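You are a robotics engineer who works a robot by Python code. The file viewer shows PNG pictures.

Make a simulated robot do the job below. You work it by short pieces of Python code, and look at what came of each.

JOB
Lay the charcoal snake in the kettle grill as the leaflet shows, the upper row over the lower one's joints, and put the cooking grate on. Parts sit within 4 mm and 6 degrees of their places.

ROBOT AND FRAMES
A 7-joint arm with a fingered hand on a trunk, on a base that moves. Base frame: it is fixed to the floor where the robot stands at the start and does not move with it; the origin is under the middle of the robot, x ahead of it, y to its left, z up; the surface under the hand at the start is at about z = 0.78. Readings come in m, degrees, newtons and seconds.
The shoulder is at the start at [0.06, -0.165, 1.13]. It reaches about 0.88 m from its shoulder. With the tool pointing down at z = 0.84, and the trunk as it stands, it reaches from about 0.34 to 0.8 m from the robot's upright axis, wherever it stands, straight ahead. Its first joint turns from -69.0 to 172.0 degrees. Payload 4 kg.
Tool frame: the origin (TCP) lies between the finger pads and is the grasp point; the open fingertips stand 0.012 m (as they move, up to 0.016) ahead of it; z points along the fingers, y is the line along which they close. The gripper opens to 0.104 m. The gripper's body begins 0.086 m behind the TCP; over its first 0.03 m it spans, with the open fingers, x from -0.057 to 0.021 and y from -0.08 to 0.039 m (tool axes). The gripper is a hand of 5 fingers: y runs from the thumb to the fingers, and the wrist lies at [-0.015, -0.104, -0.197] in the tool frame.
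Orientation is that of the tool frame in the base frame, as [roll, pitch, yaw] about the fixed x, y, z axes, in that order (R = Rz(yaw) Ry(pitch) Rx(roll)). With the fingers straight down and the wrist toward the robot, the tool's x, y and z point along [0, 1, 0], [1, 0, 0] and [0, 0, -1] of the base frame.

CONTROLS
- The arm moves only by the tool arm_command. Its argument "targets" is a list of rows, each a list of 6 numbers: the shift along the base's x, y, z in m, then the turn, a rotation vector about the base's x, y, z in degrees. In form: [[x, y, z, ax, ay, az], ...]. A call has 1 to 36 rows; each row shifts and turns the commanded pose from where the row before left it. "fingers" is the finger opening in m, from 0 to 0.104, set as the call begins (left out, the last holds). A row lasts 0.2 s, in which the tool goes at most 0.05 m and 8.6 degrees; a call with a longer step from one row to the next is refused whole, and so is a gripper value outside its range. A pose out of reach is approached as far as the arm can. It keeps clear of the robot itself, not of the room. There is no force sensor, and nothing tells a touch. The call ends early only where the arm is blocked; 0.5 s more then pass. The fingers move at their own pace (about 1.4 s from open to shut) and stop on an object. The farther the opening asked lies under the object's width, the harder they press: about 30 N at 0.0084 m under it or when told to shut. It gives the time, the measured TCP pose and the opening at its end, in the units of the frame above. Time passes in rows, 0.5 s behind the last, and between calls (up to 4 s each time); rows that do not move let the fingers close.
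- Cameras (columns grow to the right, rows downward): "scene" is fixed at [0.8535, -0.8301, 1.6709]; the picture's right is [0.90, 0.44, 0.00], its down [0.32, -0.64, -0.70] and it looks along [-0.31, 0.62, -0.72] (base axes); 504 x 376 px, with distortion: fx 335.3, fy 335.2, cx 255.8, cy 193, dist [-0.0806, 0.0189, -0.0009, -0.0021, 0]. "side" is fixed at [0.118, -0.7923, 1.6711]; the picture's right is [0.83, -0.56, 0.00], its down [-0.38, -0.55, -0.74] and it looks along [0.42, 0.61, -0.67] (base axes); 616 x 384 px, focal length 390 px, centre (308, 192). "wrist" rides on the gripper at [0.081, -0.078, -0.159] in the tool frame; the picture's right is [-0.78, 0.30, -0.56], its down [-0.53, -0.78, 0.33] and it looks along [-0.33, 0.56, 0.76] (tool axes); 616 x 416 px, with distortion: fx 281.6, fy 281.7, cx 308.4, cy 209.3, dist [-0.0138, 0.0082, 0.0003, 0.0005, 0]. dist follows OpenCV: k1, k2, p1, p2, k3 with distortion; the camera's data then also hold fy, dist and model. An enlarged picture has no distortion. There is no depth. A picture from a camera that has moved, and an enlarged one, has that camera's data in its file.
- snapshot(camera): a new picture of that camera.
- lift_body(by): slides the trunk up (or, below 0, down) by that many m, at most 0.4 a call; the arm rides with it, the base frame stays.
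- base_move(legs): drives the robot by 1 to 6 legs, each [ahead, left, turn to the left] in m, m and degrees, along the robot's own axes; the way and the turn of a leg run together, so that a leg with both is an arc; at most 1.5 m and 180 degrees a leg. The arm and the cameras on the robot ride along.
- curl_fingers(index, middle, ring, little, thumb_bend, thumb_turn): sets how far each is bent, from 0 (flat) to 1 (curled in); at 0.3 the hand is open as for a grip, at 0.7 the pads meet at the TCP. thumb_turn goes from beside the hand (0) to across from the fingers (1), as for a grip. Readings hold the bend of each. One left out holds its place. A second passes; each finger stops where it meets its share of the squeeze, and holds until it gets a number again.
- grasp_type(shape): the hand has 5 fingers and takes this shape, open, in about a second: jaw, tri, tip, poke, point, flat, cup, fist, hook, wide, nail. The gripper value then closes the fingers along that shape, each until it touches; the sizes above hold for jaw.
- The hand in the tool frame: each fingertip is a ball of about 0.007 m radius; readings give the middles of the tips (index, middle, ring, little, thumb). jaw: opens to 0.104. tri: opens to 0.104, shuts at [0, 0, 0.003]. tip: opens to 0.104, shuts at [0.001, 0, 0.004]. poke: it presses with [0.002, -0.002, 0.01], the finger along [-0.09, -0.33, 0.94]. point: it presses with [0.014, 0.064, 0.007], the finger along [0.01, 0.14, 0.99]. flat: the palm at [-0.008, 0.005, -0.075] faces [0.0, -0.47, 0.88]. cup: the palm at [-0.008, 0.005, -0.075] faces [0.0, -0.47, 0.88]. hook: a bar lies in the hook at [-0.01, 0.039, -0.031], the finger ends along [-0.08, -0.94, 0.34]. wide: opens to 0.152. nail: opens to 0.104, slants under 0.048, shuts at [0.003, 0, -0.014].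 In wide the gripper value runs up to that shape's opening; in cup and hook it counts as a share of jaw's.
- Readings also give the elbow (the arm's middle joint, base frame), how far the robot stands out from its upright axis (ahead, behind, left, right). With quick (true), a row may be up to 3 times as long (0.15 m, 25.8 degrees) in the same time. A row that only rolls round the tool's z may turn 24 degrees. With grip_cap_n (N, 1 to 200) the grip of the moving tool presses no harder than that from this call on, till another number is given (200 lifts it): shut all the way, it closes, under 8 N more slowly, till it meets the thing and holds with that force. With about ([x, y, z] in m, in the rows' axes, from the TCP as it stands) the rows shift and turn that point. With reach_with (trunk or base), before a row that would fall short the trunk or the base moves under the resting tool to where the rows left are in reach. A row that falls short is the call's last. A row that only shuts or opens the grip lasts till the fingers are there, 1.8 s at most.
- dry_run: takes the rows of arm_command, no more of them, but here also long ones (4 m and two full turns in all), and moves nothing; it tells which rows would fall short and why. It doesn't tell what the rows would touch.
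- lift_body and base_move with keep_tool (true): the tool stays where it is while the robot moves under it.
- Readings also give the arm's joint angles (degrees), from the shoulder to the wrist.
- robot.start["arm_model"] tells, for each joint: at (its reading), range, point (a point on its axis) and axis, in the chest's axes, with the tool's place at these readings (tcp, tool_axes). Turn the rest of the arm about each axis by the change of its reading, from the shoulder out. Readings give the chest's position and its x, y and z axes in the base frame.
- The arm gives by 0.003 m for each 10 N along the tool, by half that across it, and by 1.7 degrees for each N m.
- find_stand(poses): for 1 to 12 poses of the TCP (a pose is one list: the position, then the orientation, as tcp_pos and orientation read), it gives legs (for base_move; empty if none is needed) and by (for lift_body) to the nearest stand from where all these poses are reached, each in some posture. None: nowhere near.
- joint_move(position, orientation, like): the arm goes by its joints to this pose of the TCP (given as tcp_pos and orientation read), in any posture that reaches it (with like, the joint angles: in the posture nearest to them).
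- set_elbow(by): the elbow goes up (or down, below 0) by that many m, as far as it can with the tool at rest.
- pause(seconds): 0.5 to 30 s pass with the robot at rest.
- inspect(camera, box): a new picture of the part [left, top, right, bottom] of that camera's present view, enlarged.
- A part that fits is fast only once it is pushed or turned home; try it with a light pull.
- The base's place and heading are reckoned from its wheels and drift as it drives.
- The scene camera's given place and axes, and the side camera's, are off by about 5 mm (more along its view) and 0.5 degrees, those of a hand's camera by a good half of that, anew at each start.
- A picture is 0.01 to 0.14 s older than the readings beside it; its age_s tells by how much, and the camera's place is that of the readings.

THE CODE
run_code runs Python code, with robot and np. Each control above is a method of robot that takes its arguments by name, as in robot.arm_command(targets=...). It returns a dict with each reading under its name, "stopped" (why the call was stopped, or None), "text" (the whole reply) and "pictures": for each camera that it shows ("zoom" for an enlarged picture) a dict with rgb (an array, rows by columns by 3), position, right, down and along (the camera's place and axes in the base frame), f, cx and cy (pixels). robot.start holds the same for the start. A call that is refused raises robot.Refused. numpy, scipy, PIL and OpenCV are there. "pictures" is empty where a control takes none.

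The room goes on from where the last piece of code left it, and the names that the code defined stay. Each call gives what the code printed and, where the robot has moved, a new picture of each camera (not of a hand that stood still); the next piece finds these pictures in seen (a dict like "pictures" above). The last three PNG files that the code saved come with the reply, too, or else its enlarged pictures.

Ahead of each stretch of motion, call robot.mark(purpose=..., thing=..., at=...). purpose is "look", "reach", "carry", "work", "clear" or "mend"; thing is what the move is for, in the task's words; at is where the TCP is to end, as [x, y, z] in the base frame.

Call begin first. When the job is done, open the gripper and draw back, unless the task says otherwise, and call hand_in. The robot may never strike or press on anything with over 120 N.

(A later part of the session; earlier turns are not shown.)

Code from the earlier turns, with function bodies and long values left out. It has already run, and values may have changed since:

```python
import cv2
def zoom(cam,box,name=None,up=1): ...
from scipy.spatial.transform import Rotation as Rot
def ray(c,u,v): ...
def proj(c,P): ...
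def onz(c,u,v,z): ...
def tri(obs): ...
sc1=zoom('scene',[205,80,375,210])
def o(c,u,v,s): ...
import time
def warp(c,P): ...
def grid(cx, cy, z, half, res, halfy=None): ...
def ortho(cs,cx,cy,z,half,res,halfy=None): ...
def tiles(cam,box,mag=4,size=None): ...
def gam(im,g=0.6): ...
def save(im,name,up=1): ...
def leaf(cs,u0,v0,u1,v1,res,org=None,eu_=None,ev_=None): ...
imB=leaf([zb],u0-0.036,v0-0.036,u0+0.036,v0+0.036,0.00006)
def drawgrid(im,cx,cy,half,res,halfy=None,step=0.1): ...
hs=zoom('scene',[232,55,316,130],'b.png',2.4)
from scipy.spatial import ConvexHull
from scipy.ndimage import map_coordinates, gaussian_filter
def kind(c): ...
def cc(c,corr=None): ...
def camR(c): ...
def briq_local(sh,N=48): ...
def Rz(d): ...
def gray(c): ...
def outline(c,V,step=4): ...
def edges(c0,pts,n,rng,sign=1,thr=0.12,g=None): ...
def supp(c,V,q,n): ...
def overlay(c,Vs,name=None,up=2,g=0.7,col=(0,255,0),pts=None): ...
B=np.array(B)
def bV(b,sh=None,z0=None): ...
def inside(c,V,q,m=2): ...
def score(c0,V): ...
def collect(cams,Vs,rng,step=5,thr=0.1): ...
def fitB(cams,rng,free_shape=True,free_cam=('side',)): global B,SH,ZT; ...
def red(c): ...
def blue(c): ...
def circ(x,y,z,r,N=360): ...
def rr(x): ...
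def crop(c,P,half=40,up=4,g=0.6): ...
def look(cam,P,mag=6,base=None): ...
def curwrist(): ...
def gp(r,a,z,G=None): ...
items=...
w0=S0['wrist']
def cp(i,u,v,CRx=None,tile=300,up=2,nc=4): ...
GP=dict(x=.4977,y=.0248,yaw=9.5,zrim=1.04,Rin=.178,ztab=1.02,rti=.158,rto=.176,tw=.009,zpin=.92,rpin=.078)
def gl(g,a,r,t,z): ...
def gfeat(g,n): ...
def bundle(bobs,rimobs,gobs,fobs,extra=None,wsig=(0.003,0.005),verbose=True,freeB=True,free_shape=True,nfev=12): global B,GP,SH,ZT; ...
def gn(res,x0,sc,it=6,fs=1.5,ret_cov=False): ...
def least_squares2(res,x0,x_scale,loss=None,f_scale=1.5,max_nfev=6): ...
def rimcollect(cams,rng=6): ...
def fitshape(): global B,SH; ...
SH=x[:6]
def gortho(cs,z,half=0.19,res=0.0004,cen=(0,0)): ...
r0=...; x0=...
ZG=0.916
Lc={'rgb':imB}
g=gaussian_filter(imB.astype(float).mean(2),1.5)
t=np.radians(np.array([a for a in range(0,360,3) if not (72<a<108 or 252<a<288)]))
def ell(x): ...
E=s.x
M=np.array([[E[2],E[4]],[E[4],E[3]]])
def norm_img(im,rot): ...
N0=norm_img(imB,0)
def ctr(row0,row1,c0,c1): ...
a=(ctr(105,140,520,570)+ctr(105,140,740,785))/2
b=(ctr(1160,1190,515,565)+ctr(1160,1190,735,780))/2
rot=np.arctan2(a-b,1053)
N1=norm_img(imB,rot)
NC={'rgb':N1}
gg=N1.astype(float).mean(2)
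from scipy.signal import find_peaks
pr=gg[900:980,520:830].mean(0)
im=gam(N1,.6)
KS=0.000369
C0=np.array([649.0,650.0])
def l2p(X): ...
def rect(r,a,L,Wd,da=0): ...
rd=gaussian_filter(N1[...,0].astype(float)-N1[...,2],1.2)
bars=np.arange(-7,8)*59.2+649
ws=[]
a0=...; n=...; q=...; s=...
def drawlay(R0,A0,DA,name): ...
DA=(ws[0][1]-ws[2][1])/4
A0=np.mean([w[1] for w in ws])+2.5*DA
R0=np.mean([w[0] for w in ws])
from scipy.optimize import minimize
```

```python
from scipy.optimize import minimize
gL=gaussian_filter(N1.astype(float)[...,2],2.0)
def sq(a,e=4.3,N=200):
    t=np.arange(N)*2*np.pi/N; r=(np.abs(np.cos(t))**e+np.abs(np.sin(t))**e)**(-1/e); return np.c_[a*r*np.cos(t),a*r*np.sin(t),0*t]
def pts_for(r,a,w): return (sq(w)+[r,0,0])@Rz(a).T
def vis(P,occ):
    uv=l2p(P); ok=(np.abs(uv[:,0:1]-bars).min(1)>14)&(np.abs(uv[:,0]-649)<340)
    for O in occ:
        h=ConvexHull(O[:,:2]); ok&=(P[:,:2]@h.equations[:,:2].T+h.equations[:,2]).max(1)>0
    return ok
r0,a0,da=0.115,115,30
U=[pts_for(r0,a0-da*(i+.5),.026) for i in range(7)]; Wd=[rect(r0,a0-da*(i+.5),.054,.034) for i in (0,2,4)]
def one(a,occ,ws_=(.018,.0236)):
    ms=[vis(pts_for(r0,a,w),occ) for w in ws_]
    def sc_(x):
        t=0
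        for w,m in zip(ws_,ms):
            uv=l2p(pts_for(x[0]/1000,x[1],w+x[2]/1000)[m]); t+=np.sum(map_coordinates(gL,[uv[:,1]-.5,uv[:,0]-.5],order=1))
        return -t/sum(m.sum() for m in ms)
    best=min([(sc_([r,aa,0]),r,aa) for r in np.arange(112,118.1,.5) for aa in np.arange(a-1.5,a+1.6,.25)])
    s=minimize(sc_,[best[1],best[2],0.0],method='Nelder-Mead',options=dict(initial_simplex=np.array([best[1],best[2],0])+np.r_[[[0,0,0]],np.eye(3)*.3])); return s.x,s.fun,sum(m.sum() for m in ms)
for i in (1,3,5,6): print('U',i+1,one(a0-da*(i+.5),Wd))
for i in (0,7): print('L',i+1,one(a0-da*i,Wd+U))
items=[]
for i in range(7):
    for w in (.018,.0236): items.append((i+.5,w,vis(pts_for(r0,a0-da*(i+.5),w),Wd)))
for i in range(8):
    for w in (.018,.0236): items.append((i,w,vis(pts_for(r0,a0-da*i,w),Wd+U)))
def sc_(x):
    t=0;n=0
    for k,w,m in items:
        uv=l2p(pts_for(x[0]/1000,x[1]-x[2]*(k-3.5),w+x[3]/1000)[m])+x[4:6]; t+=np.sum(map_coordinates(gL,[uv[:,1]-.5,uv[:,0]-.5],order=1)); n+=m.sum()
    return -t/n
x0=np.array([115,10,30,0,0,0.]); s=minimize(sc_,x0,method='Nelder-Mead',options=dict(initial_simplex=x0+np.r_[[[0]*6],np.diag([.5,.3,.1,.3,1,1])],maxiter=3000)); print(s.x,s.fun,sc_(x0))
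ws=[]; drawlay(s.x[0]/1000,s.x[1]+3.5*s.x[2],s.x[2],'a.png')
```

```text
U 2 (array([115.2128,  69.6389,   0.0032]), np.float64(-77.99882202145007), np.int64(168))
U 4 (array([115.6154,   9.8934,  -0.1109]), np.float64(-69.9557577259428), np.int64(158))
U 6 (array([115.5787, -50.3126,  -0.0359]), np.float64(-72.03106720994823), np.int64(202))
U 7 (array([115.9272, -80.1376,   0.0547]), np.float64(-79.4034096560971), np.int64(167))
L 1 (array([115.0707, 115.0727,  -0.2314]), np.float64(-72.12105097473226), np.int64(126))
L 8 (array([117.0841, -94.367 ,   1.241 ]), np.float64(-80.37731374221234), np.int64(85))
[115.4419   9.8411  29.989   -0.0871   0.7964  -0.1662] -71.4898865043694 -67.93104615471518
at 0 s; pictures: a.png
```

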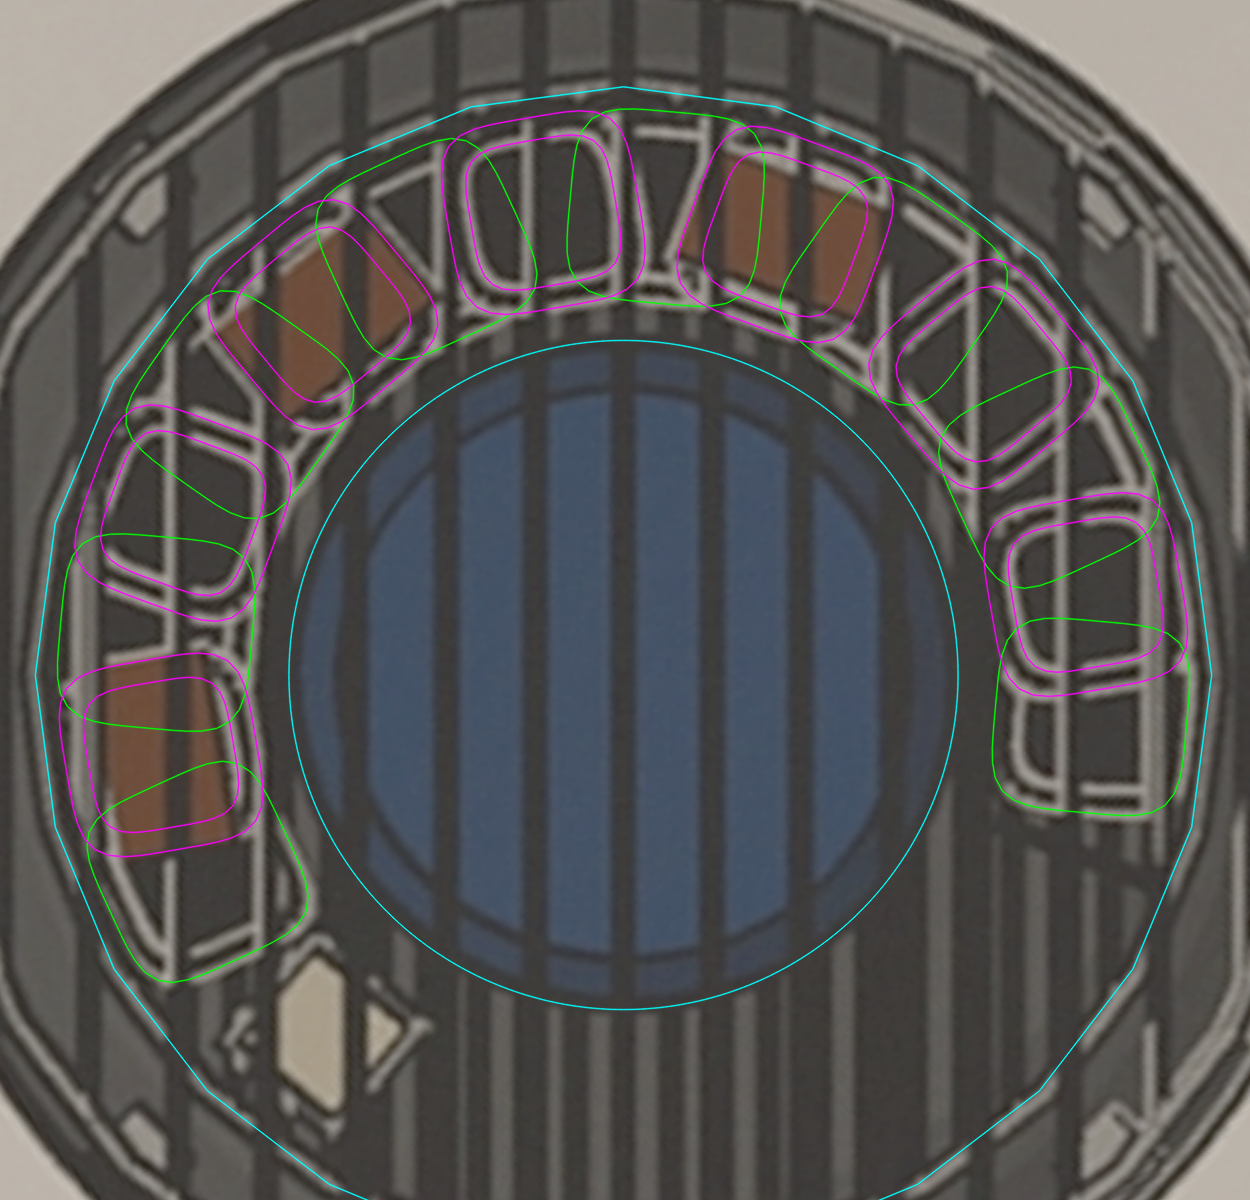

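```python
R0,A0,DA=0.115,115.,30.
def pose(r): return np.array(r['tcp_pos']),Rot.from_euler('xyz',r['orientation'],degrees=True).as_matrix()
p0,Rt0=pose(robot.start)
hd=zoom('side',[235,75,337,139],'a.png',2)
hw=zoom('wrist',[240,150,440,390],'b.png',2)
tips=np.array(robot.start['fingertips'])
def sph(P,r,n=60):
    i=np.arange(n)+.5; ph=np.arccos(1-2*i/n); th=np.pi*(1+5**.5)*i
    return P+r*np.c_[np.cos(th)*np.sin(ph),np.sin(th)*np.sin(ph),np.cos(ph)]
TS=[sph(p0+Rt0@t,0.007,200) for t in tips]
overlay(hd,TS,'a.png'); overlay(hw,TS,'b.png'); _=overlay(hs,TS,'c.png',2.4)
```

```text
at 0 s; pictures: a.png, b.png, c.png
```

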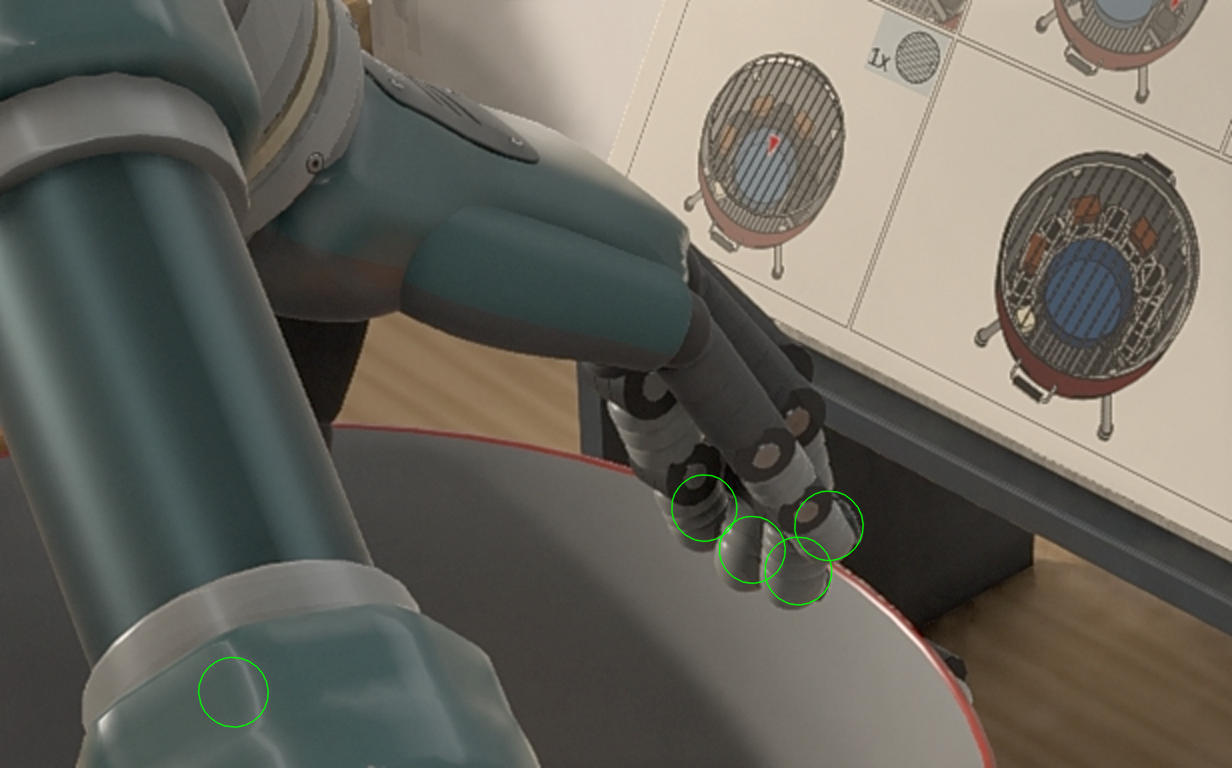

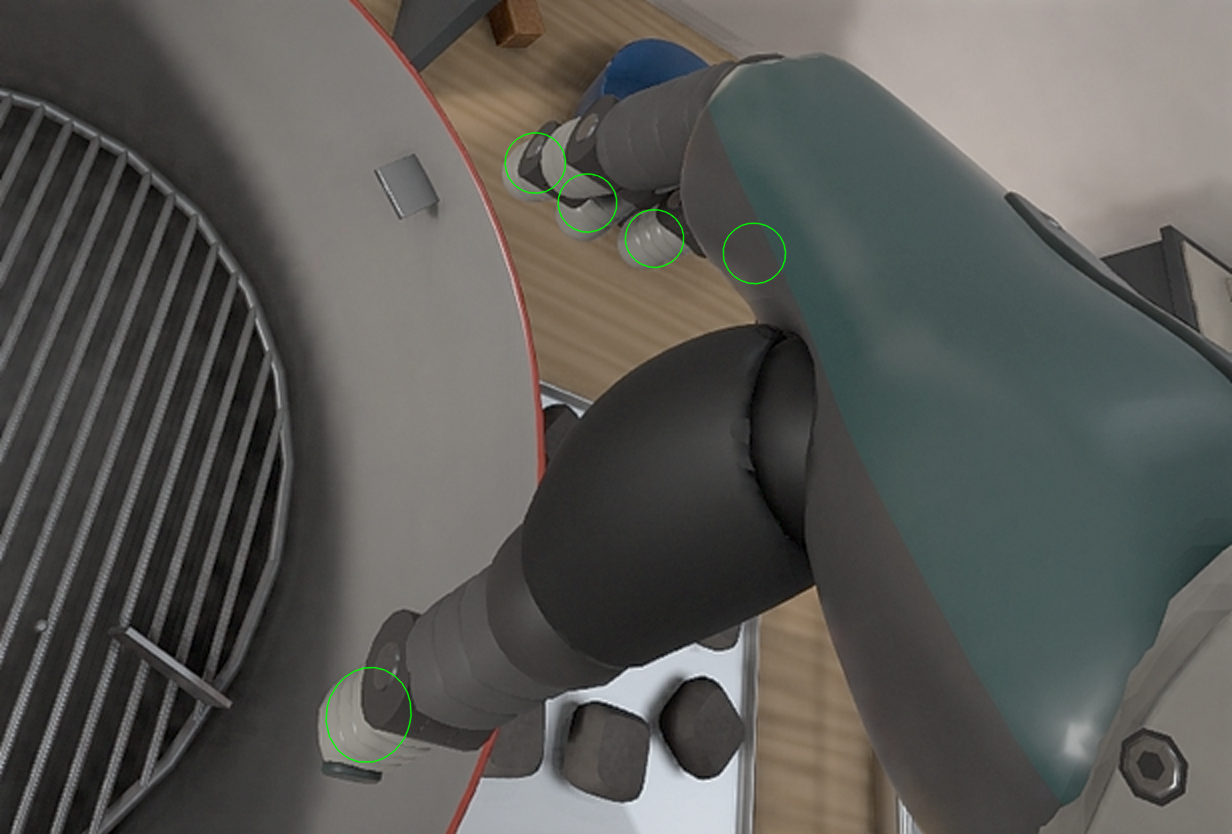

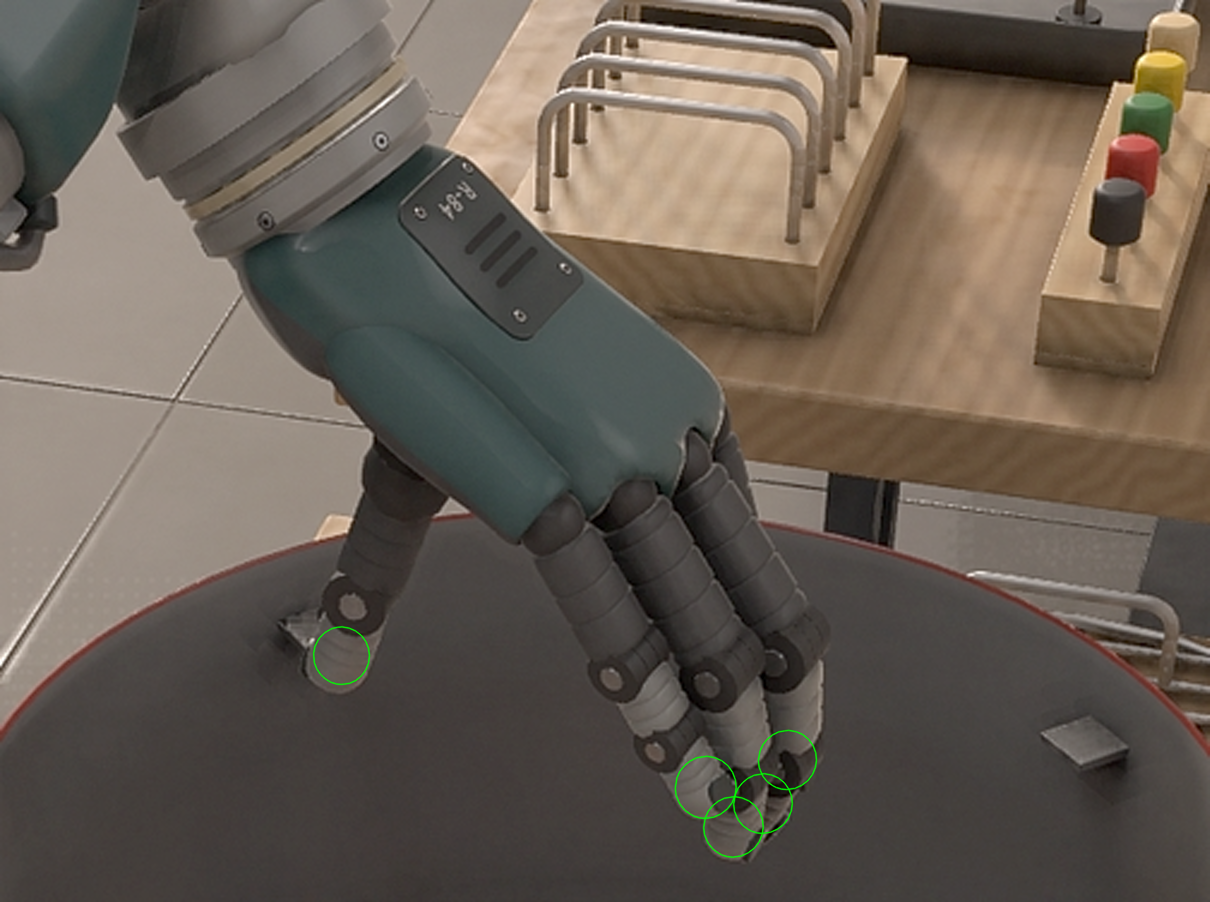

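```python
def T_(P): return Rt0.T@(P-p0)
def t2(*obs):
    P,e=tri([(cc(c),u,v) for c,u,v in obs]); return T_(P),e
print('little PIP',t2(o(hs,613,678,2.4),o(hd,765,455,2)))
print('little DIP',t2(o(hs,655,751,2.4),o(hd,806,511,2)))
print('little MCP',t2(o(hs,552,522,2.4),o(hd,680,325,2)))
print('ring PIP',t2(o(hs,706,684,2.4),o(hd,797,420,2)))
print('mid PIP',t2(o(hs,775,660,2.4),o(hd,785,370,2)))
def onx(c,u,v,x):
    o_,d=ray(cc(c),u,v); o_=T_(o_); d=Rt0.T@d; return o_+d*(x-o_[0])/d[0]
print('idx PIP',onx(hd,650/2,388/2,0.002),onx(hw,588/2,127/2,0.02))
print('idx DIP',onx(hd,693/2,480/2,0.001),onx(hw,538/2,152/2,0.016))
print('thumb IP',onx(hs,349/2.4,606/2.4,-0.008),onx(hw,388/2,665/2,0.010))
print('thumb MCP',onx(hs,400/2.4,470/2.4,0.0),onx(hw,530/2,600/2,0.003), 'base',onx(hw,790/2,440/2,0.003))
print('screw',t2(o(hs,265,221,2.4),o(hd,316,161,2)),'plate',t2(o(hs,519,316,2.4),o(hd,518,141,2)))
# bowl profile: smallest radius at each height that still projects inside the outer silhouette
sil=[(135,450),(160,520),(200,590),(250,655),(330,705),(420,730),(520,737),(620,712),(700,668),(745,632),(800,560),(835,500)]
k=cc(sc1); out=[]
for z in np.arange(0.86,1.04,0.02):
    out.append((round(z,2),round(min(np.hypot(*(onz(k,u/2.4,v/2.4,z)[:2]-[GP['x'],GP['y']])) for u,v in sil),4)))
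print(out)
rb=zoom('scene',[80,0,330,290]); rs_=zoom('side',[0,0,330,384],'a.png',2)
_=zoom('scene',[195,0,300,80],'b.png',2)
```

```text
little PIP (array([-0.052 ,  0.0363, -0.0467]), [0.0001, 0.0001])
little DIP (array([-0.0505,  0.0468, -0.0297]), [0.0002, 0.0002])
little MCP (array([-0.0496,  0.019 , -0.0799]), [0.0003, 0.0003])
ring PIP (array([-0.0378,  0.0532, -0.042 ]), [0.0, 0.0])
mid PIP (array([-0.0192,  0.0627, -0.0411]), [0.0004, 0.0004])
idx PIP [ 0.002   0.043  -0.0337] [ 0.02    0.0351 -0.0425]
idx DIP [ 0.001   0.0522 -0.0093] [ 0.016   0.045  -0.0171]
thumb IP [-0.008  -0.0526 -0.0182] [ 0.01   -0.0543 -0.0185]
thumb MCP [ 0.     -0.0427 -0.053 ] [ 0.003  -0.0424 -0.0401] base [ 0.003  -0.025  -0.0844]
screw (array([-0.0456, -0.0531, -0.1326]), [0.0001, 0.0001]) plate (array([-0.026 , -0.0008, -0.1134]), [0.0, 0.0])
[(np.float64(0.86), np.float64(0.1043)), (np.float64(0.88), np.float64(0.1241)), (np.float64(0.9), np.float64(0.1423)), (np.float64(0.92), np.float64(0.1551)), (np.float64(0.94), np.float64(0.1639)), (np.float64(0.96), np.float64(0.1701)), (np.float64(0.98), np.float64(0.1758)), (np.float64(1.0), np.float64(0.1781)), (np.float64(1.02), np.float64(0.1842)), (np.float64(1.04), np.float64(0.1938))]
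at 0 s; pictures: a.png, b.png
```

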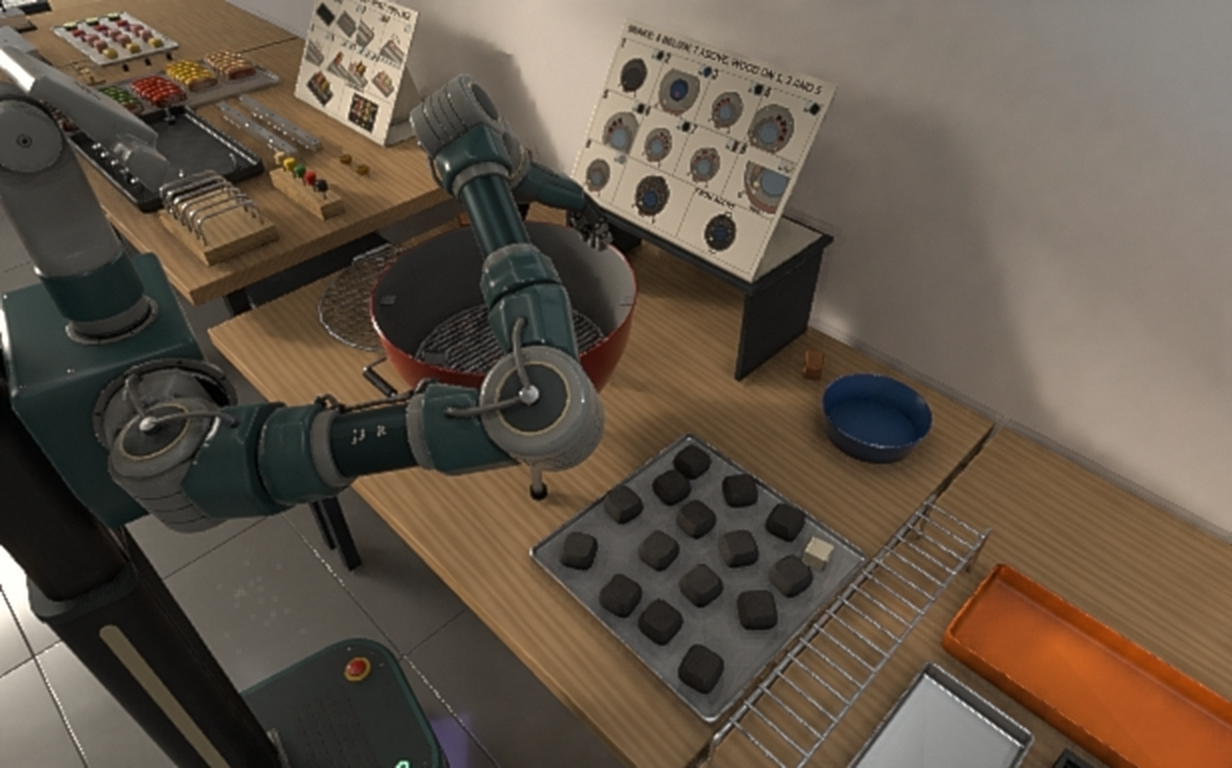

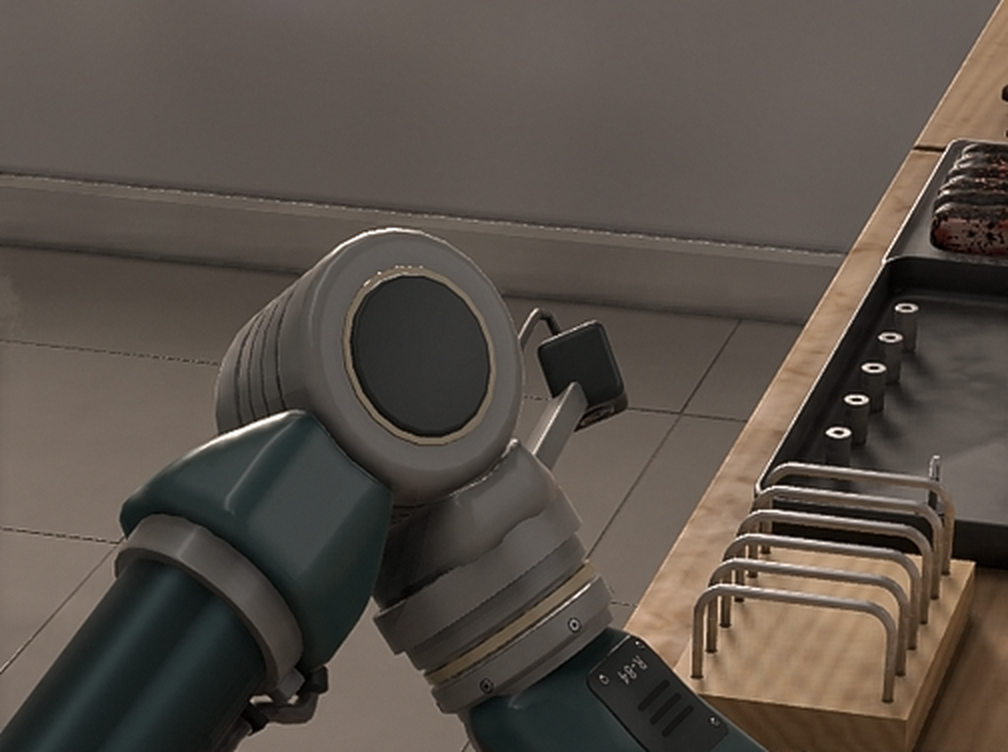

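```python
def t3(*obs): return tri([(cc(c),u,v) for c,u,v in obs])
print('chest FL top',t3(o(rb,550,165,2.4),o(rs_,155,253,2)))
print('chest BR top',t3(o(rb,332,205,2.4),o(rs_,3,372,2)))
print('chest BR bottom?',onz(cc(rs_),105/2,525/2,1.0))
print('column', t3(o(rb,478,735,2.4),o(rs_,287,765,2)))
print('base front',onz(cc(rs_),370/2,640/2,0.2),onz(cc(rs_),435/2,745/2,0.2))
print('table leg',onz(cc(rs_),350/2,565/2,0.0))
stz=look('wrist',gl(GP,-112.5,0.12,0,0.93),5,w0); save(gam(stz['rgb']),'a.png',2)
AM=robot.start['arm_model']; Q0=np.array(AM['at']); AX=np.array(AM['axis']); AX/=np.linalg.norm(AX,axis=1)[:,None]; PT=np.array(AM['point']); RG=np.array(AM['range'])
TA=np.array(AM['tool_axes']).T; U_,_,V_=np.linalg.svd(TA); TA=U_@V_
def rotm(a,th):
    K=np.array([[0,-a[2],a[1]],[a[2],0,-a[0]],[-a[1],a[0],0]]); return np.eye(3)+np.sin(th)*K+(1-np.cos(th))*K@K
def fk(q):
    R=np.eye(3);t=np.zeros(3);ps=[];ax=[]
    for i in range(7):
        ps.append(R@PT[i]+t);ax.append(R@AX[i]); Ri=rotm(AX[i],np.radians(q[i]-Q0[i])); t=R@(PT[i]-Ri@PT[i])+t; R=R@Ri
    return R@np.array(AM['tcp'])+t,R@TA,np.array(ps),np.array(ax)
def toolR(head,tilt=0,lean=0):
    # head: heading of tool y; tilt: wrist toward tool +x; lean: wrist toward the thumb side
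    R=Rz(head)@np.array([[0,1,0],[1,0,0],[0,0,-1.]]).T
    return R@Rot.from_euler('x',-lean,degrees=True).as_matrix()@Rot.from_euler('y',-tilt,degrees=True).as_matrix()
print(toolR(0,15,0)@[0,0,-1],toolR(0,0,15)@[0,0,-1])
MID=RG.mean(1);HALF=(RG[:,1]-RG[:,0])/2
def ik(p,R,q,base,it=60,cen=0.3):
    # base=(x,y,yaw,trunk)
    Rb=Rz(base[2]); pc=Rb.T@(np.array(p)-[base[0],base[1],1.13+base[3]])-[0.0027,-0.0055,0]; Rc=Rb.T@R; q=np.array(q,float)
    for k in range(it):
        t,Rt,ps,ax=fk(q); e=np.r_[pc-t,0.2*Rot.from_matrix(Rc@Rt.T).as_rotvec()]
        J=np.r_[np.cross(ax,t-ps).T,0.2*ax.T]; Jp=J.T@np.linalg.inv(J@J.T+1e-4*np.eye(6))
        u=(q-MID)/HALF; dq=Jp@e+(np.eye(7)-Jp@J)@(-cen*u**5*(k<it-8))
        dq*=min(1,0.3/(np.abs(dq).max()+1e-9)); q=np.clip(q+np.degrees(dq),RG[:,0],RG[:,1])
    t,Rt,ps,ax=fk(q); err=np.linalg.norm(np.r_[pc-t,0.2*Rot.from_matrix(Rc@Rt.T).as_rotvec()])
    return q,err,np.min(np.minimum(q-RG[:,0],RG[:,1]-q)),(Rb@ps.T).T+[base[0],base[1],1.13+base[3]]
def place(k,z): return gl(GP,A0-DA*k,R0,0,z)
def azim(k): return A0-DA*k+GP['yaw']
POS={}
for k in range(8): POS['L%d'%(k+1)]=(place(k,0.94),toolR(azim(k)+(-90 if k<4 else 90),15))
for k in (0,2,3): POS['U%d'%(k+1)]=(place(k+.5,0.97),toolR(azim(k+.5)+(-90 if k<3 else 90),15))
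for k in (0,3,4,7): POS['hi%d'%(k+1)]=(place(k,1.09),toolR(azim(k)+(-90 if k<4 else 90),15))
for i in (0,3,11,12): POS['b%d'%i]=(np.r_[B[i,:2],0.81],toolR(B[i,2],15))
POS['pan']=([0.868,-0.30,0.81],toolR(0,0,13)); POS['w1']=([0.972,-0.145,0.8],toolR(40,0,20))
print(list(POS))
for base in [(0,0,0,0),(0.12,-0.08,0,0.0),(0.12,-0.08,0,0.15),(0.12,0,0,0.15),(0.12,0.05,0,0.15),(0.12,0,0,0.22),(0.12,-0.05,15,0.15),(0.1,0.05,-15,0.15)]:
    out=[]
    for n,(p,R) in POS.items():
        q,e,m,ps=ik(p,R,Q0,base); out.append('%3d'%m if e<0.002 else ' X ')
    print(base,' '.join(out))
```

```text
chest FL top (array([0.1121, 0.114 , 1.1936]), [0.0012, 0.0012])
chest BR top (array([-0.0359, -0.0724,  1.2078]), [0.0129, 0.0129])
chest BR bottom? [-0.0417 -0.0591  1.    ]
column (array([-0.0259, -0.0964,  0.3463]), [0.0407, 0.0407])
base front [0.1701 0.1852 0.2   ] [ 0.1905 -0.0872  0.2   ]
table leg [ 0.2128  0.5464 -0.    ]
[0.     0.2588 0.9659] [-0.2588  0.      0.9659]
['L1', 'L2', 'L3', 'L4', 'L5', 'L6', 'L7', 'L8', 'U1', 'U3', 'U4', 'hi1', 'hi4', 'hi5', 'hi8', 'b0', 'b3', 'b11', 'b12', 'pan', 'w1']
(0, 0, 0, 0)  25  19  11   6  X   X   32  22  25   8  X   32   1  X   27  12  31  X   X   X   X 
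(0.12, -0.08, 0, 0.0)   9   1  X   X   X   23  14   9   6  X   X   17  X   X   16  X   20  26  12  29  X 
(0.12, -0.08, 0, 0.15)   6   0  X   X   X   24  12  16   2  X   X    9  X   X    9  X    3  12  X   16  X 
(0.12, 0, 0, 0.15)  16   9   8  10  X   22   9   8  12   9  X   10  11  X    0  X    1  22  X   35  X 
(0.12, 0.05, 0, 0.15)  10  16  15  17  X   16   9   5  16  16  X    2  15  X   X   X    2  23  X   X   X 
(0.12, 0, 0, 0.22)  11  10   8  10   3  16  X    4  12   9  X   12  11  X    2  X   X   16   8  X   X 
(0.12, -0.05, 15, 0.15)  19  15  16  14   2  19   5   5  17  16  X   12  12  X   X   X   X    9  X   11  X 
(0.1, 0.05, -15, 0.15)  16   7   2   1  X   14  16  13  10   1  X   12   2  X    9   3  10  X   12  X   X
at 0 s; pictures: a.png
```

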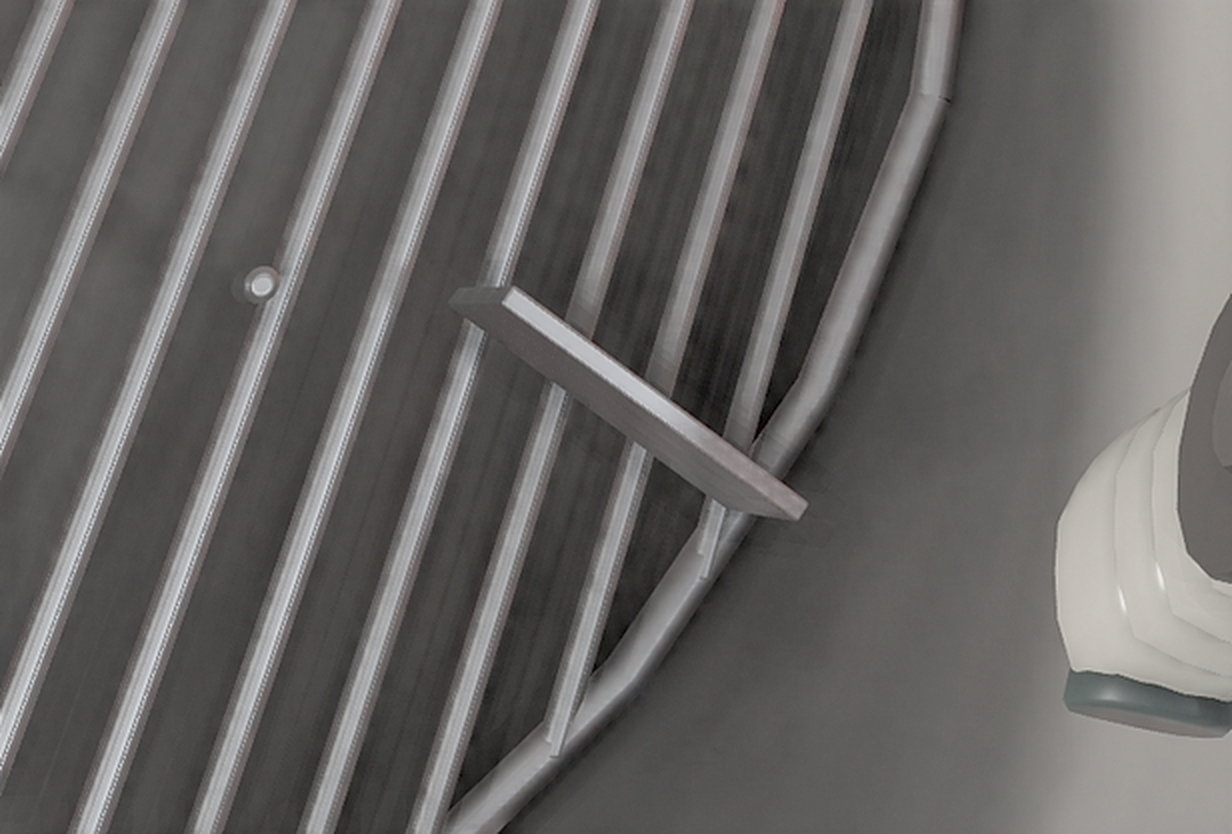

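```python
def G_(P): return Rz(GP['yaw']).T@(np.array(P)-[GP['x'],GP['y'],0])
k=cc(stz); pb=onz(k,449/2,305/2,ZG); o_,d=ray(k,503/2,303/2); tt=((pb-o_)[:2]@d[:2])/(d[:2]@d[:2]); zt=(o_+tt*d)[2]; print('stop bottom',G_(pb),'top z',zt)
for u,v in [(503,303),(514,287),(798,520),(808,502)]:
    P=G_(onz(k,u/2,v/2,zt)); print(P,np.hypot(*P[:2]),np.degrees(np.arctan2(P[1],P[0])))
SH_=PT[1].copy(); EL=PT[3].copy(); WR=PT[5].copy(); LU=np.linalg.norm(EL-SH_); LF=np.linalg.norm(WR-EL); WT=TA.T@(WR-np.array(AM['tcp'])); print(LU,LF,WT)
def sub1(a,p,q):
    p=p-a*(a@p);q=q-a*(a@q); return np.arctan2(a@np.cross(p,q),p@q)
def three(a1,a2,a3,R):
    p=a3;q=R@a3; c12=a1@a2; al=(c12*(a2@p)-a1@q)/(c12**2-1); be=(c12*(a1@q)-a2@p)/(c12**2-1); cr=np.cross(a1,a2); g2=(1-al*al-be*be-2*al*be*c12)/(cr@cr)
    if g2<0: return []
    out=[]
    for s in (1,-1):
        c=al*a1+be*a2+s*np.sqrt(g2)*cr; t2=sub1(a2,p,c); t1=sub1(a1,c,q); Rr=(rotm(a1,t1)@rotm(a2,t2)).T@R
        x=np.cross(a3,a2); out.append(np.degrees([t1,t2,sub1(a3,x,Rr@x)]))
    return out
def frame(a,b):
    a=a/np.linalg.norm(a); b=b-a*(a@b); b/=np.linalg.norm(b); return np.array([a,b,np.cross(a,b)]).T
def wrapq(q,sl):
    return (q-MID[sl]+180)%360-180+MID[sl]
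def iks(p,R,base,sw):
    Rb=Rz(base[2]); org=np.array([base[0],base[1],1.13+base[3]]); pc=Rb.T@(np.array(p)-org)-[0.0027,-0.0055,0]; Rc=Rb.T@R
    w=pc+Rc@WT; d=w-SH_; D=np.linalg.norm(d)
    if D>LU+LF-0.002: return None
    q4=np.degrees(np.arccos(np.clip((D*D-LU*LU-LF*LF)/(2*LU*LF),-1,1))); q40=np.degrees(np.arccos((EL-SH_)@(WR-EL)/LU/LF)); q4=q4-q40+Q0[3]
    R4=rotm(AX[3],np.radians(q4-Q0[3])); w0_=EL+R4@(WR-EL)-SH_
    u=d/D; dn=np.array([0,0,-1.]); dn=dn-u*(u@dn); dn/=np.linalg.norm(dn); rt=np.cross(dn,u); e=dn*np.cos(np.radians(sw))+rt*np.sin(np.radians(sw))
    Rs=frame(d,e)@frame(w0_,EL-SH_).T; best=None
    for a in three(AX[0],AX[1],AX[2],Rs):
        for b in three(AX[4],AX[5],AX[6],(Rs@R4).T@Rc@TA.T):
            q=np.r_[wrapq(a+Q0[:3],slice(0,3)),q4,wrapq(b+Q0[4:],slice(4,7))]; m=np.min(np.minimum(q-RG[:,0],RG[:,1]-q))
            if q[5]<0 or q[1]<-23: m=min(m,-1) if q[5]<-20 else m
            if best is None or m>best[0]: best=(m,q,Rb@(SH_+Rs@(EL-SH_))+org)
    return best
for sw in range(0,181,15):
    b=iks(p0,Rt0,(0,0.003,0,0),sw); print(sw,round(b[0]),b[1].round(0),b[2].round(3))
```

```text
stop bottom [-0.0369 -0.0905  0.916 ] top z 0.9413191917287613
[-0.0367 -0.0905  0.9413] 0.09767627761152148 -112.09825173228036
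[-0.0349 -0.0911  0.9413] 0.0975996225477906 -110.95093917678494
[-0.0529 -0.1318  0.9413] 0.14202190108550222 -111.88425719660259
[-0.0509 -0.1324  0.9413] 0.14187208331508755 -111.02867212879006
0.3405670271767366 0.32069270337817163 [-0.015  -0.1044 -0.1973]
0 -24 [  67.  -13.   -5.  108.  -13. -139.    2.] [ 0.37  -0.08   1.022]
15 -24 [  69.   -2.  -14.  108.   10. -139.   21.] [ 0.382 -0.144  1.029]
30 -20 [  73.    9.  -24.  108.   31. -135.   38.] [ 0.385 -0.207  1.051]
45 -12 [  79.   20.  -35.  108.   48. -127.   51.] [ 0.379 -0.263  1.086]
60 -2 [  88.   28.  -48.  108.   61. -117.   59.] [ 0.363 -0.308  1.132]
75 9 [  99.   35.  -63.  108. -109.  106. -115.] [ 0.34  -0.341  1.185]
90 21 [ 113.   39.  -81.  108. -100.   94. -112.] [ 0.311 -0.357  1.243]
105 34 [ 128.   39. -100.  108.  -92.   81. -111.] [ 0.277 -0.357  1.3  ]
120 28 [ 142.   35. -117.  108.  -83.   69. -111.] [ 0.241 -0.34   1.353]
135 14 [ 153.   28. -133.  108.  -73.   57. -114.] [ 0.206 -0.307  1.399]
150 2 [ 162.   19. -145.  108.  -61.   45. -120.] [ 0.174 -0.261  1.434]
165 -9 [ 168.    9. -156.  108.  136.  -35.   48.] [ 0.146 -0.205  1.456]
180 -19 [ 171.   -2. -166.  108.  162.  -29.   28.] [ 0.126 -0.142  1.463]
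at 0 s; pictures: none, as the robot has not moved
```

```python
def bestm(p,R,base,sws=range(30,151,10)):
    r=[(b[0],sw) for sw in sws for b in [iks(p,R,base,sw)] if b is not None]
    return max(r) if r else (-99,0)
POS['L5m']=(place(4,0.94),toolR(azim(4)-90,15)); POS['U4m']=(place(3.5,0.97),toolR(azim(3.5)-90,10)); POS['L8']=(place(7,0.94),toolR(azim(7)+90,15,-20))
POS['L5t0']=(place(4,0.94),toolR(azim(4)+90,8,-10))
print(' '*24,' '.join('%4s'%n for n in POS))
for base in [(0,0,0,0),(0,0,0,0.1),(0.05,-0.05,0,0.1),(0.12,-0.08,0,0.0),(0.12,-0.08,0,0.15),(0.12,0,0,0.15),(0.12,0.05,0,0.15),(0.12,0,0,0.22),(0.12,-0.05,15,0.15),(0.12,-0.1,25,0.15),(0.1,0.05,-15,0.15),(0.1,0.1,-15,0.15),(0.05,0.05,0,0.15),(0.05,-0.1,20,0.15)]:
    print('%-24s'%str(base),' '.join('%4d'%bestm(p,R,base)[0] for p,R in POS.values()))
```

```text
L1   L2   L3   L4   L5   L6   L7   L8   U1   U3   U4  hi1  hi4  hi5  hi8   b0   b3  b11  b12  pan   w1  L5m  U4m L5t0
(0, 0, 0, 0)               25   21   13    6   46   20   32   35   26    8   43   32    2   47   28   14   30   17   40  -99  -99    0    6   42
(0, 0, 0, 0.1)             28   20   12    6   49   25   29   33   26   10   43   26    6   47   23   21   23   28   49  -99  -99  -99    8   41
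(0.05, -0.05, 0, 0.1)      22   12    6    2   39   21   25   32   16    3   41   23    1   38   17   11   18   23   29  -99  -99    0    4   34
(0.12, -0.08, 0, 0.0)      11    4    0    0   24   26   14   21    8    0   40   18   -2   30   16   -8   22   26   12   30  -99    3    2   23
(0.12, -0.08, 0, 0.15)     12    5    1    0   35   24   14   25    8    0   40   11    0   24    9    3    7   14   29   43  -99    2    3   29
(0.12, 0, 0, 0.15)         17   13   10   11   37   23    9   18   17   11   44   10   11   27    0   17    2   28   42   35  -99   14   14   32
(0.12, 0.05, 0, 0.15)      10   18   17   16   38   23    9   15   16   16   42    2   16   32   -2   21    2   52   46   25  -99   16   18   33
(0.12, 0, 0, 0.22)         13   15   10   11   44   16   -1   24   16   11   50   12   11   31    2   23   -1   67   50  -99  -99   14   14   37
(0.12, -0.05, 15, 0.15)    19   17   15   17   34   20    7   13   19   17   38   12   16   21   -2   12    0   15   30   56  -99   15   17   26
(0.12, -0.1, 25, 0.15)     23   19   19   16   29   17    8   13   20   18   36   17   15   16   -2    9    0   10   22    4  -99   15   16   23
(0.1, 0.05, -15, 0.15)     15   12    6    4   44   25   16   28   16    4   39   12    3   43    9   27   10   39   55  -99  -99    4    6   37
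(0.1, 0.1, -15, 0.15)      12   17   12    9   50   29   19   26   18   10   45    5   11   46    7   32   12   41   57  -99  -99   10   13   44
(0.05, 0.05, 0, 0.15)      17   22   18   15   49   26   17   28   24   16   54   11   16   44    9   28   11   47   53  -99  -99   15   18   42
(0.05, -0.1, 20, 0.15)     27   21   18   16   37   25   14   27   25   16   45   24   14   26   10    6    8   17   30   34  -99   13   16   30
at 0 s; pictures: none, as the robot has not moved
```

```python
PS={k:POS[k] for k in ['L1','L3','L4','L5','L6','L7','L8','U4','hi1','hi4','hi8']}
PS['hi7']=(place(6,1.09),toolR(azim(6)+90,15))
PS['pan']=([0.865,-0.30,0.81],toolR(5,0,13.5)); PS['panin']=([0.417,0.03,0.95],toolR(5,0,5)); PS['panhi']=([0.417,0.03,1.13],toolR(5,0,13))
for i,h in ((0,39),(4,22),(11,19),(12,22),(14,0),(1,4)):
    PS['b%d'%i]=(np.r_[B[i,:2],0.81],toolR(B[i,2],15))
PS['over']=([0.55,-0.22,1.09],toolR(20,15))
res=[]
import itertools
t0=time.time()
for base in itertools.product((0.04,0.07,0.10),(-0.08,-0.03,0.02),(0,10,20),(0.05,0.12)):
    ms=[bestm(p,R,base,range(45,131,14))[0] for p,R in PS.values()]
    res.append((np.mean(sorted(ms)[:3])+min(ms),base,ms))
res.sort(key=lambda r:-r[0]); print(time.time()-t0)
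print(' '*24,' '.join('%5s'%n for n in PS))
for s,b,ms in res[:10]: print('%-24s'%str(b),' '.join('%5d'%m for m in ms))
```

```text
37.2734854221344
                            L1    L3    L4    L5    L6    L7    L8    U4   hi1   hi4   hi8   hi7   pan panin panhi    b0    b4   b11   b12   b14    b1  over
(0.07, -0.03, 0, 0.05)      21     7     6    33    14    19    25    46    24     3    15    22    36     4     5     6    10    23    30    24     8    16
(0.04, -0.08, 10, 0.12)     25    11     7    38    23    21    30    50    27     7    16    22    16    13     7     6     5    24    29    13     2    13
(0.04, -0.03, 10, 0.05)     19    16    15    33    12    19    24    50    22     4    14    22    33     2     4     7    12    19    32    26     7    16
(0.04, -0.08, 10, 0.05)     26    10     7    33    18    22    28    47    29     1    19    25    39    10    11     4     8    24    25    21    11    16
(0.04, -0.08, 20, 0.05)     22    19    14    31    17    16    22    43    25     2    13    19    36     4     6     2     6    20    24    20     7    11
(0.07, -0.08, 10, 0.12)     23    11     8    34    22    19    26    44    25     7    11    17    39    10     4     4     6    20    30    10     0     7
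(0.04, -0.08, 20, 0.12)     25    19    17    36    18    18    25    46    22     8    10    16    35     8     2     9    10    23    32    12     0     8
(0.1, -0.03, 0, 0.05)       18     7     7    31    22    14    20    44    21     3    10    16    49     1     3     2     7    23    27    21     5    10
(0.07, -0.08, 10, 0.05)     22    10     7    29    23    17    23    44    27     1    14    20    35     7     8     0     4    24    21    18     8    10
(0.07, -0.03, 10, 0.05)     16    14    16    32    19    13    19    44    19     4     9    16    48     0     1     3     8    22    29    23     4    11
at 0 s; pictures: none, as the robot has not moved
```

```python
def lim(p,R,base):
    m,sw=bestm(p,R,base,range(30,151,10))
    if m==-99: return '      X   '
    q=iks(p,R,base,sw)[1]; j=np.argmin(np.minimum(q-RG[:,0],RG[:,1]-q)); return '%3d j%d %3d'%(m,j+1,sw)
bases=[(0.04,-0.05,10,0.0),(0.04,-0.05,10,0.1),(0.04,-0.05,10,0.17),(0.04,-0.05,10,0.22),(0.05,0.0,0,0.0),(0.05,0.0,0,0.17),(0.02,-0.05,20,0.0),(0.02,-0.05,20,0.17)]
for n,(p,R) in PS.items(): print('%6s'%n,' | '.join(lim(p,R,b) for b in bases))
def rows_to(p0_,R0_,p1,R1,n=1):
    return [list(np.r_[(np.array(p1)-p0_)/n,np.degrees(Rot.from_matrix(R1@R0_.T).as_rotvec())/n])]*n
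seq=['hi1','L1','hi1','over','b1','over','hi4','L4','hi4','hi8','L8']
rows=[];pp_,RR=p0,Rt0
for n in seq: rows+=rows_to(pp_,RR,*PS[n]); pp_,RR=np.array(PS[n][0]),PS[n][1]
r=robot.dry_run(targets=rows); print(r['text']); print(r.keys())
```

```text
L1  22 j4 130 |  25 j4 110 |  22 j5 110 |  17 j5 110 |  18 j4 140 |  19 j5 110 |  18 j4 130 |  20 j5 110
    L3  16 j2 120 |  15 j2 110 |  15 j2 100 |  15 j2  90 |  12 j2 120 |  12 j2 100 |  23 j6 130 |  22 j3 120
    L4  11 j6 130 |  12 j2 120 |  11 j2 110 |  10 j2  90 |   8 j6 120 |   9 j2 100 |  12 j6 130 |  19 j6 120
    L5  32 j3 110 |  37 j7  50 |  43 j7  50 |  47 j2  50 |  38 j7 100 |  46 j7  60 |  31 j7 100 |  43 j7  50
    L6  10 j7  30 |  17 j7 110 |  23 j7 110 |  22 j5 110 |  15 j7  30 |  21 j5  30 |  11 j7  30 |  22 j7 110
    L7  20 j4 110 |  22 j4 110 |  12 j5 110 |   6 j5 110 |  21 j4 110 |  13 j5 100 |  17 j4 120 |  11 j5 100
    L8  26 j4 110 |  27 j4 110 |  32 j4 100 |  36 j5 100 |  27 j4 110 |  32 j4 100 |  24 j4 110 |  29 j4 100
    U4  48 j7  90 |  52 j7  90 |  53 j2  90 |  51 j2  90 |  49 j2  90 |  47 j2  90 |  48 j7  90 |  56 j7  90
   hi1  29 j4 130 |  23 j4 140 |  22 j4 130 |  23 j4 120 |  25 j4 130 |  18 j4 140 |  25 j4 130 |  19 j4 130
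   hi4   7 j2 150 |  10 j2 140 |  12 j2 130 |  12 j6 120 |   6 j6 140 |  10 j6 120 |   8 j3 150 |  14 j6 130
   hi8  19 j4 130 |  13 j4 130 |  12 j4 120 |  14 j4 120 |  20 j4 130 |  12 j4 130 |  17 j4 110 |  10 j4 120
   hi7  26 j4 110 |  20 j4 110 |  20 j4 110 |  21 j4 110 |  28 j4 110 |  21 j4 110 |  24 j4 100 |  17 j4 110
   pan  38 j3 110 |  21 j4 130 |       X    |       X    |  27 j4 120 |       X    |  41 j3 110 |       X   
 panin   5 j4 150 |   8 j4 140 |  13 j4 120 |  10 j5 110 |   2 j4 150 |  11 j4 120 |   1 j4 150 |  11 j4 120
 panhi  11 j4 140 |   3 j4 150 |   1 j4 150 |   2 j4 150 |   8 j4 140 |  -1 j4 150 |   8 j4 140 |  -1 j4 150
    b0   0 j4 110 |  12 j4  40 |  13 j5  30 |  13 j5  30 |   6 j4 110 |  19 j5  40 |   1 j4 150 |  16 j5  30
    b4   5 j4 110 |  12 j5  40 |  11 j5  30 |  11 j5  30 |  11 j4 110 |  16 j5  40 |   6 j4 110 |  14 j5  30
   b11  17 j7 110 |  24 j3 120 |  34 j3 120 |  57 j4 100 |  17 j5  30 |  45 j3 110 |  19 j1 140 |  46 j3 120
   b12  25 j4 150 |  34 j4 150 |  34 j5  50 |  53 j4 140 |  33 j4 130 |  52 j4 120 |  27 j4  40 |  35 j1  50
   b14  30 j5 100 |  18 j5 110 |  11 j5 100 |   7 j5  90 |  26 j3 110 |  19 j5 100 |  32 j5 120 |  12 j5 100
    b1  13 j4 110 |   3 j5 120 |  -1 j3 130 |  -1 j3 130 |  16 j5 110 |  -1 j3 130 |  12 j4 140 |  -1 j3 130
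  over  20 j4 110 |  14 j4 130 |  13 j4 130 |  14 j4 130 |  24 j2 110 |  17 j4 120 |  19 j4 110 |  12 j4 140
every row is in reach
fingertips at the last pose, as now bent (base frame): [[0.556, -0.07, 0.916], [0.56, -0.086, 0.919], [0.564, -0.102, 0.927], [0.571, -0.111, 0.948], [0.448, -0.086, 0.958]]
dict_keys(['stopped', 'text', 'every row is in reach', 'fingertips at the last pose, as now bent (base frame)', 'pictures'])
at 0 s; pictures: scene, wrist, side
```

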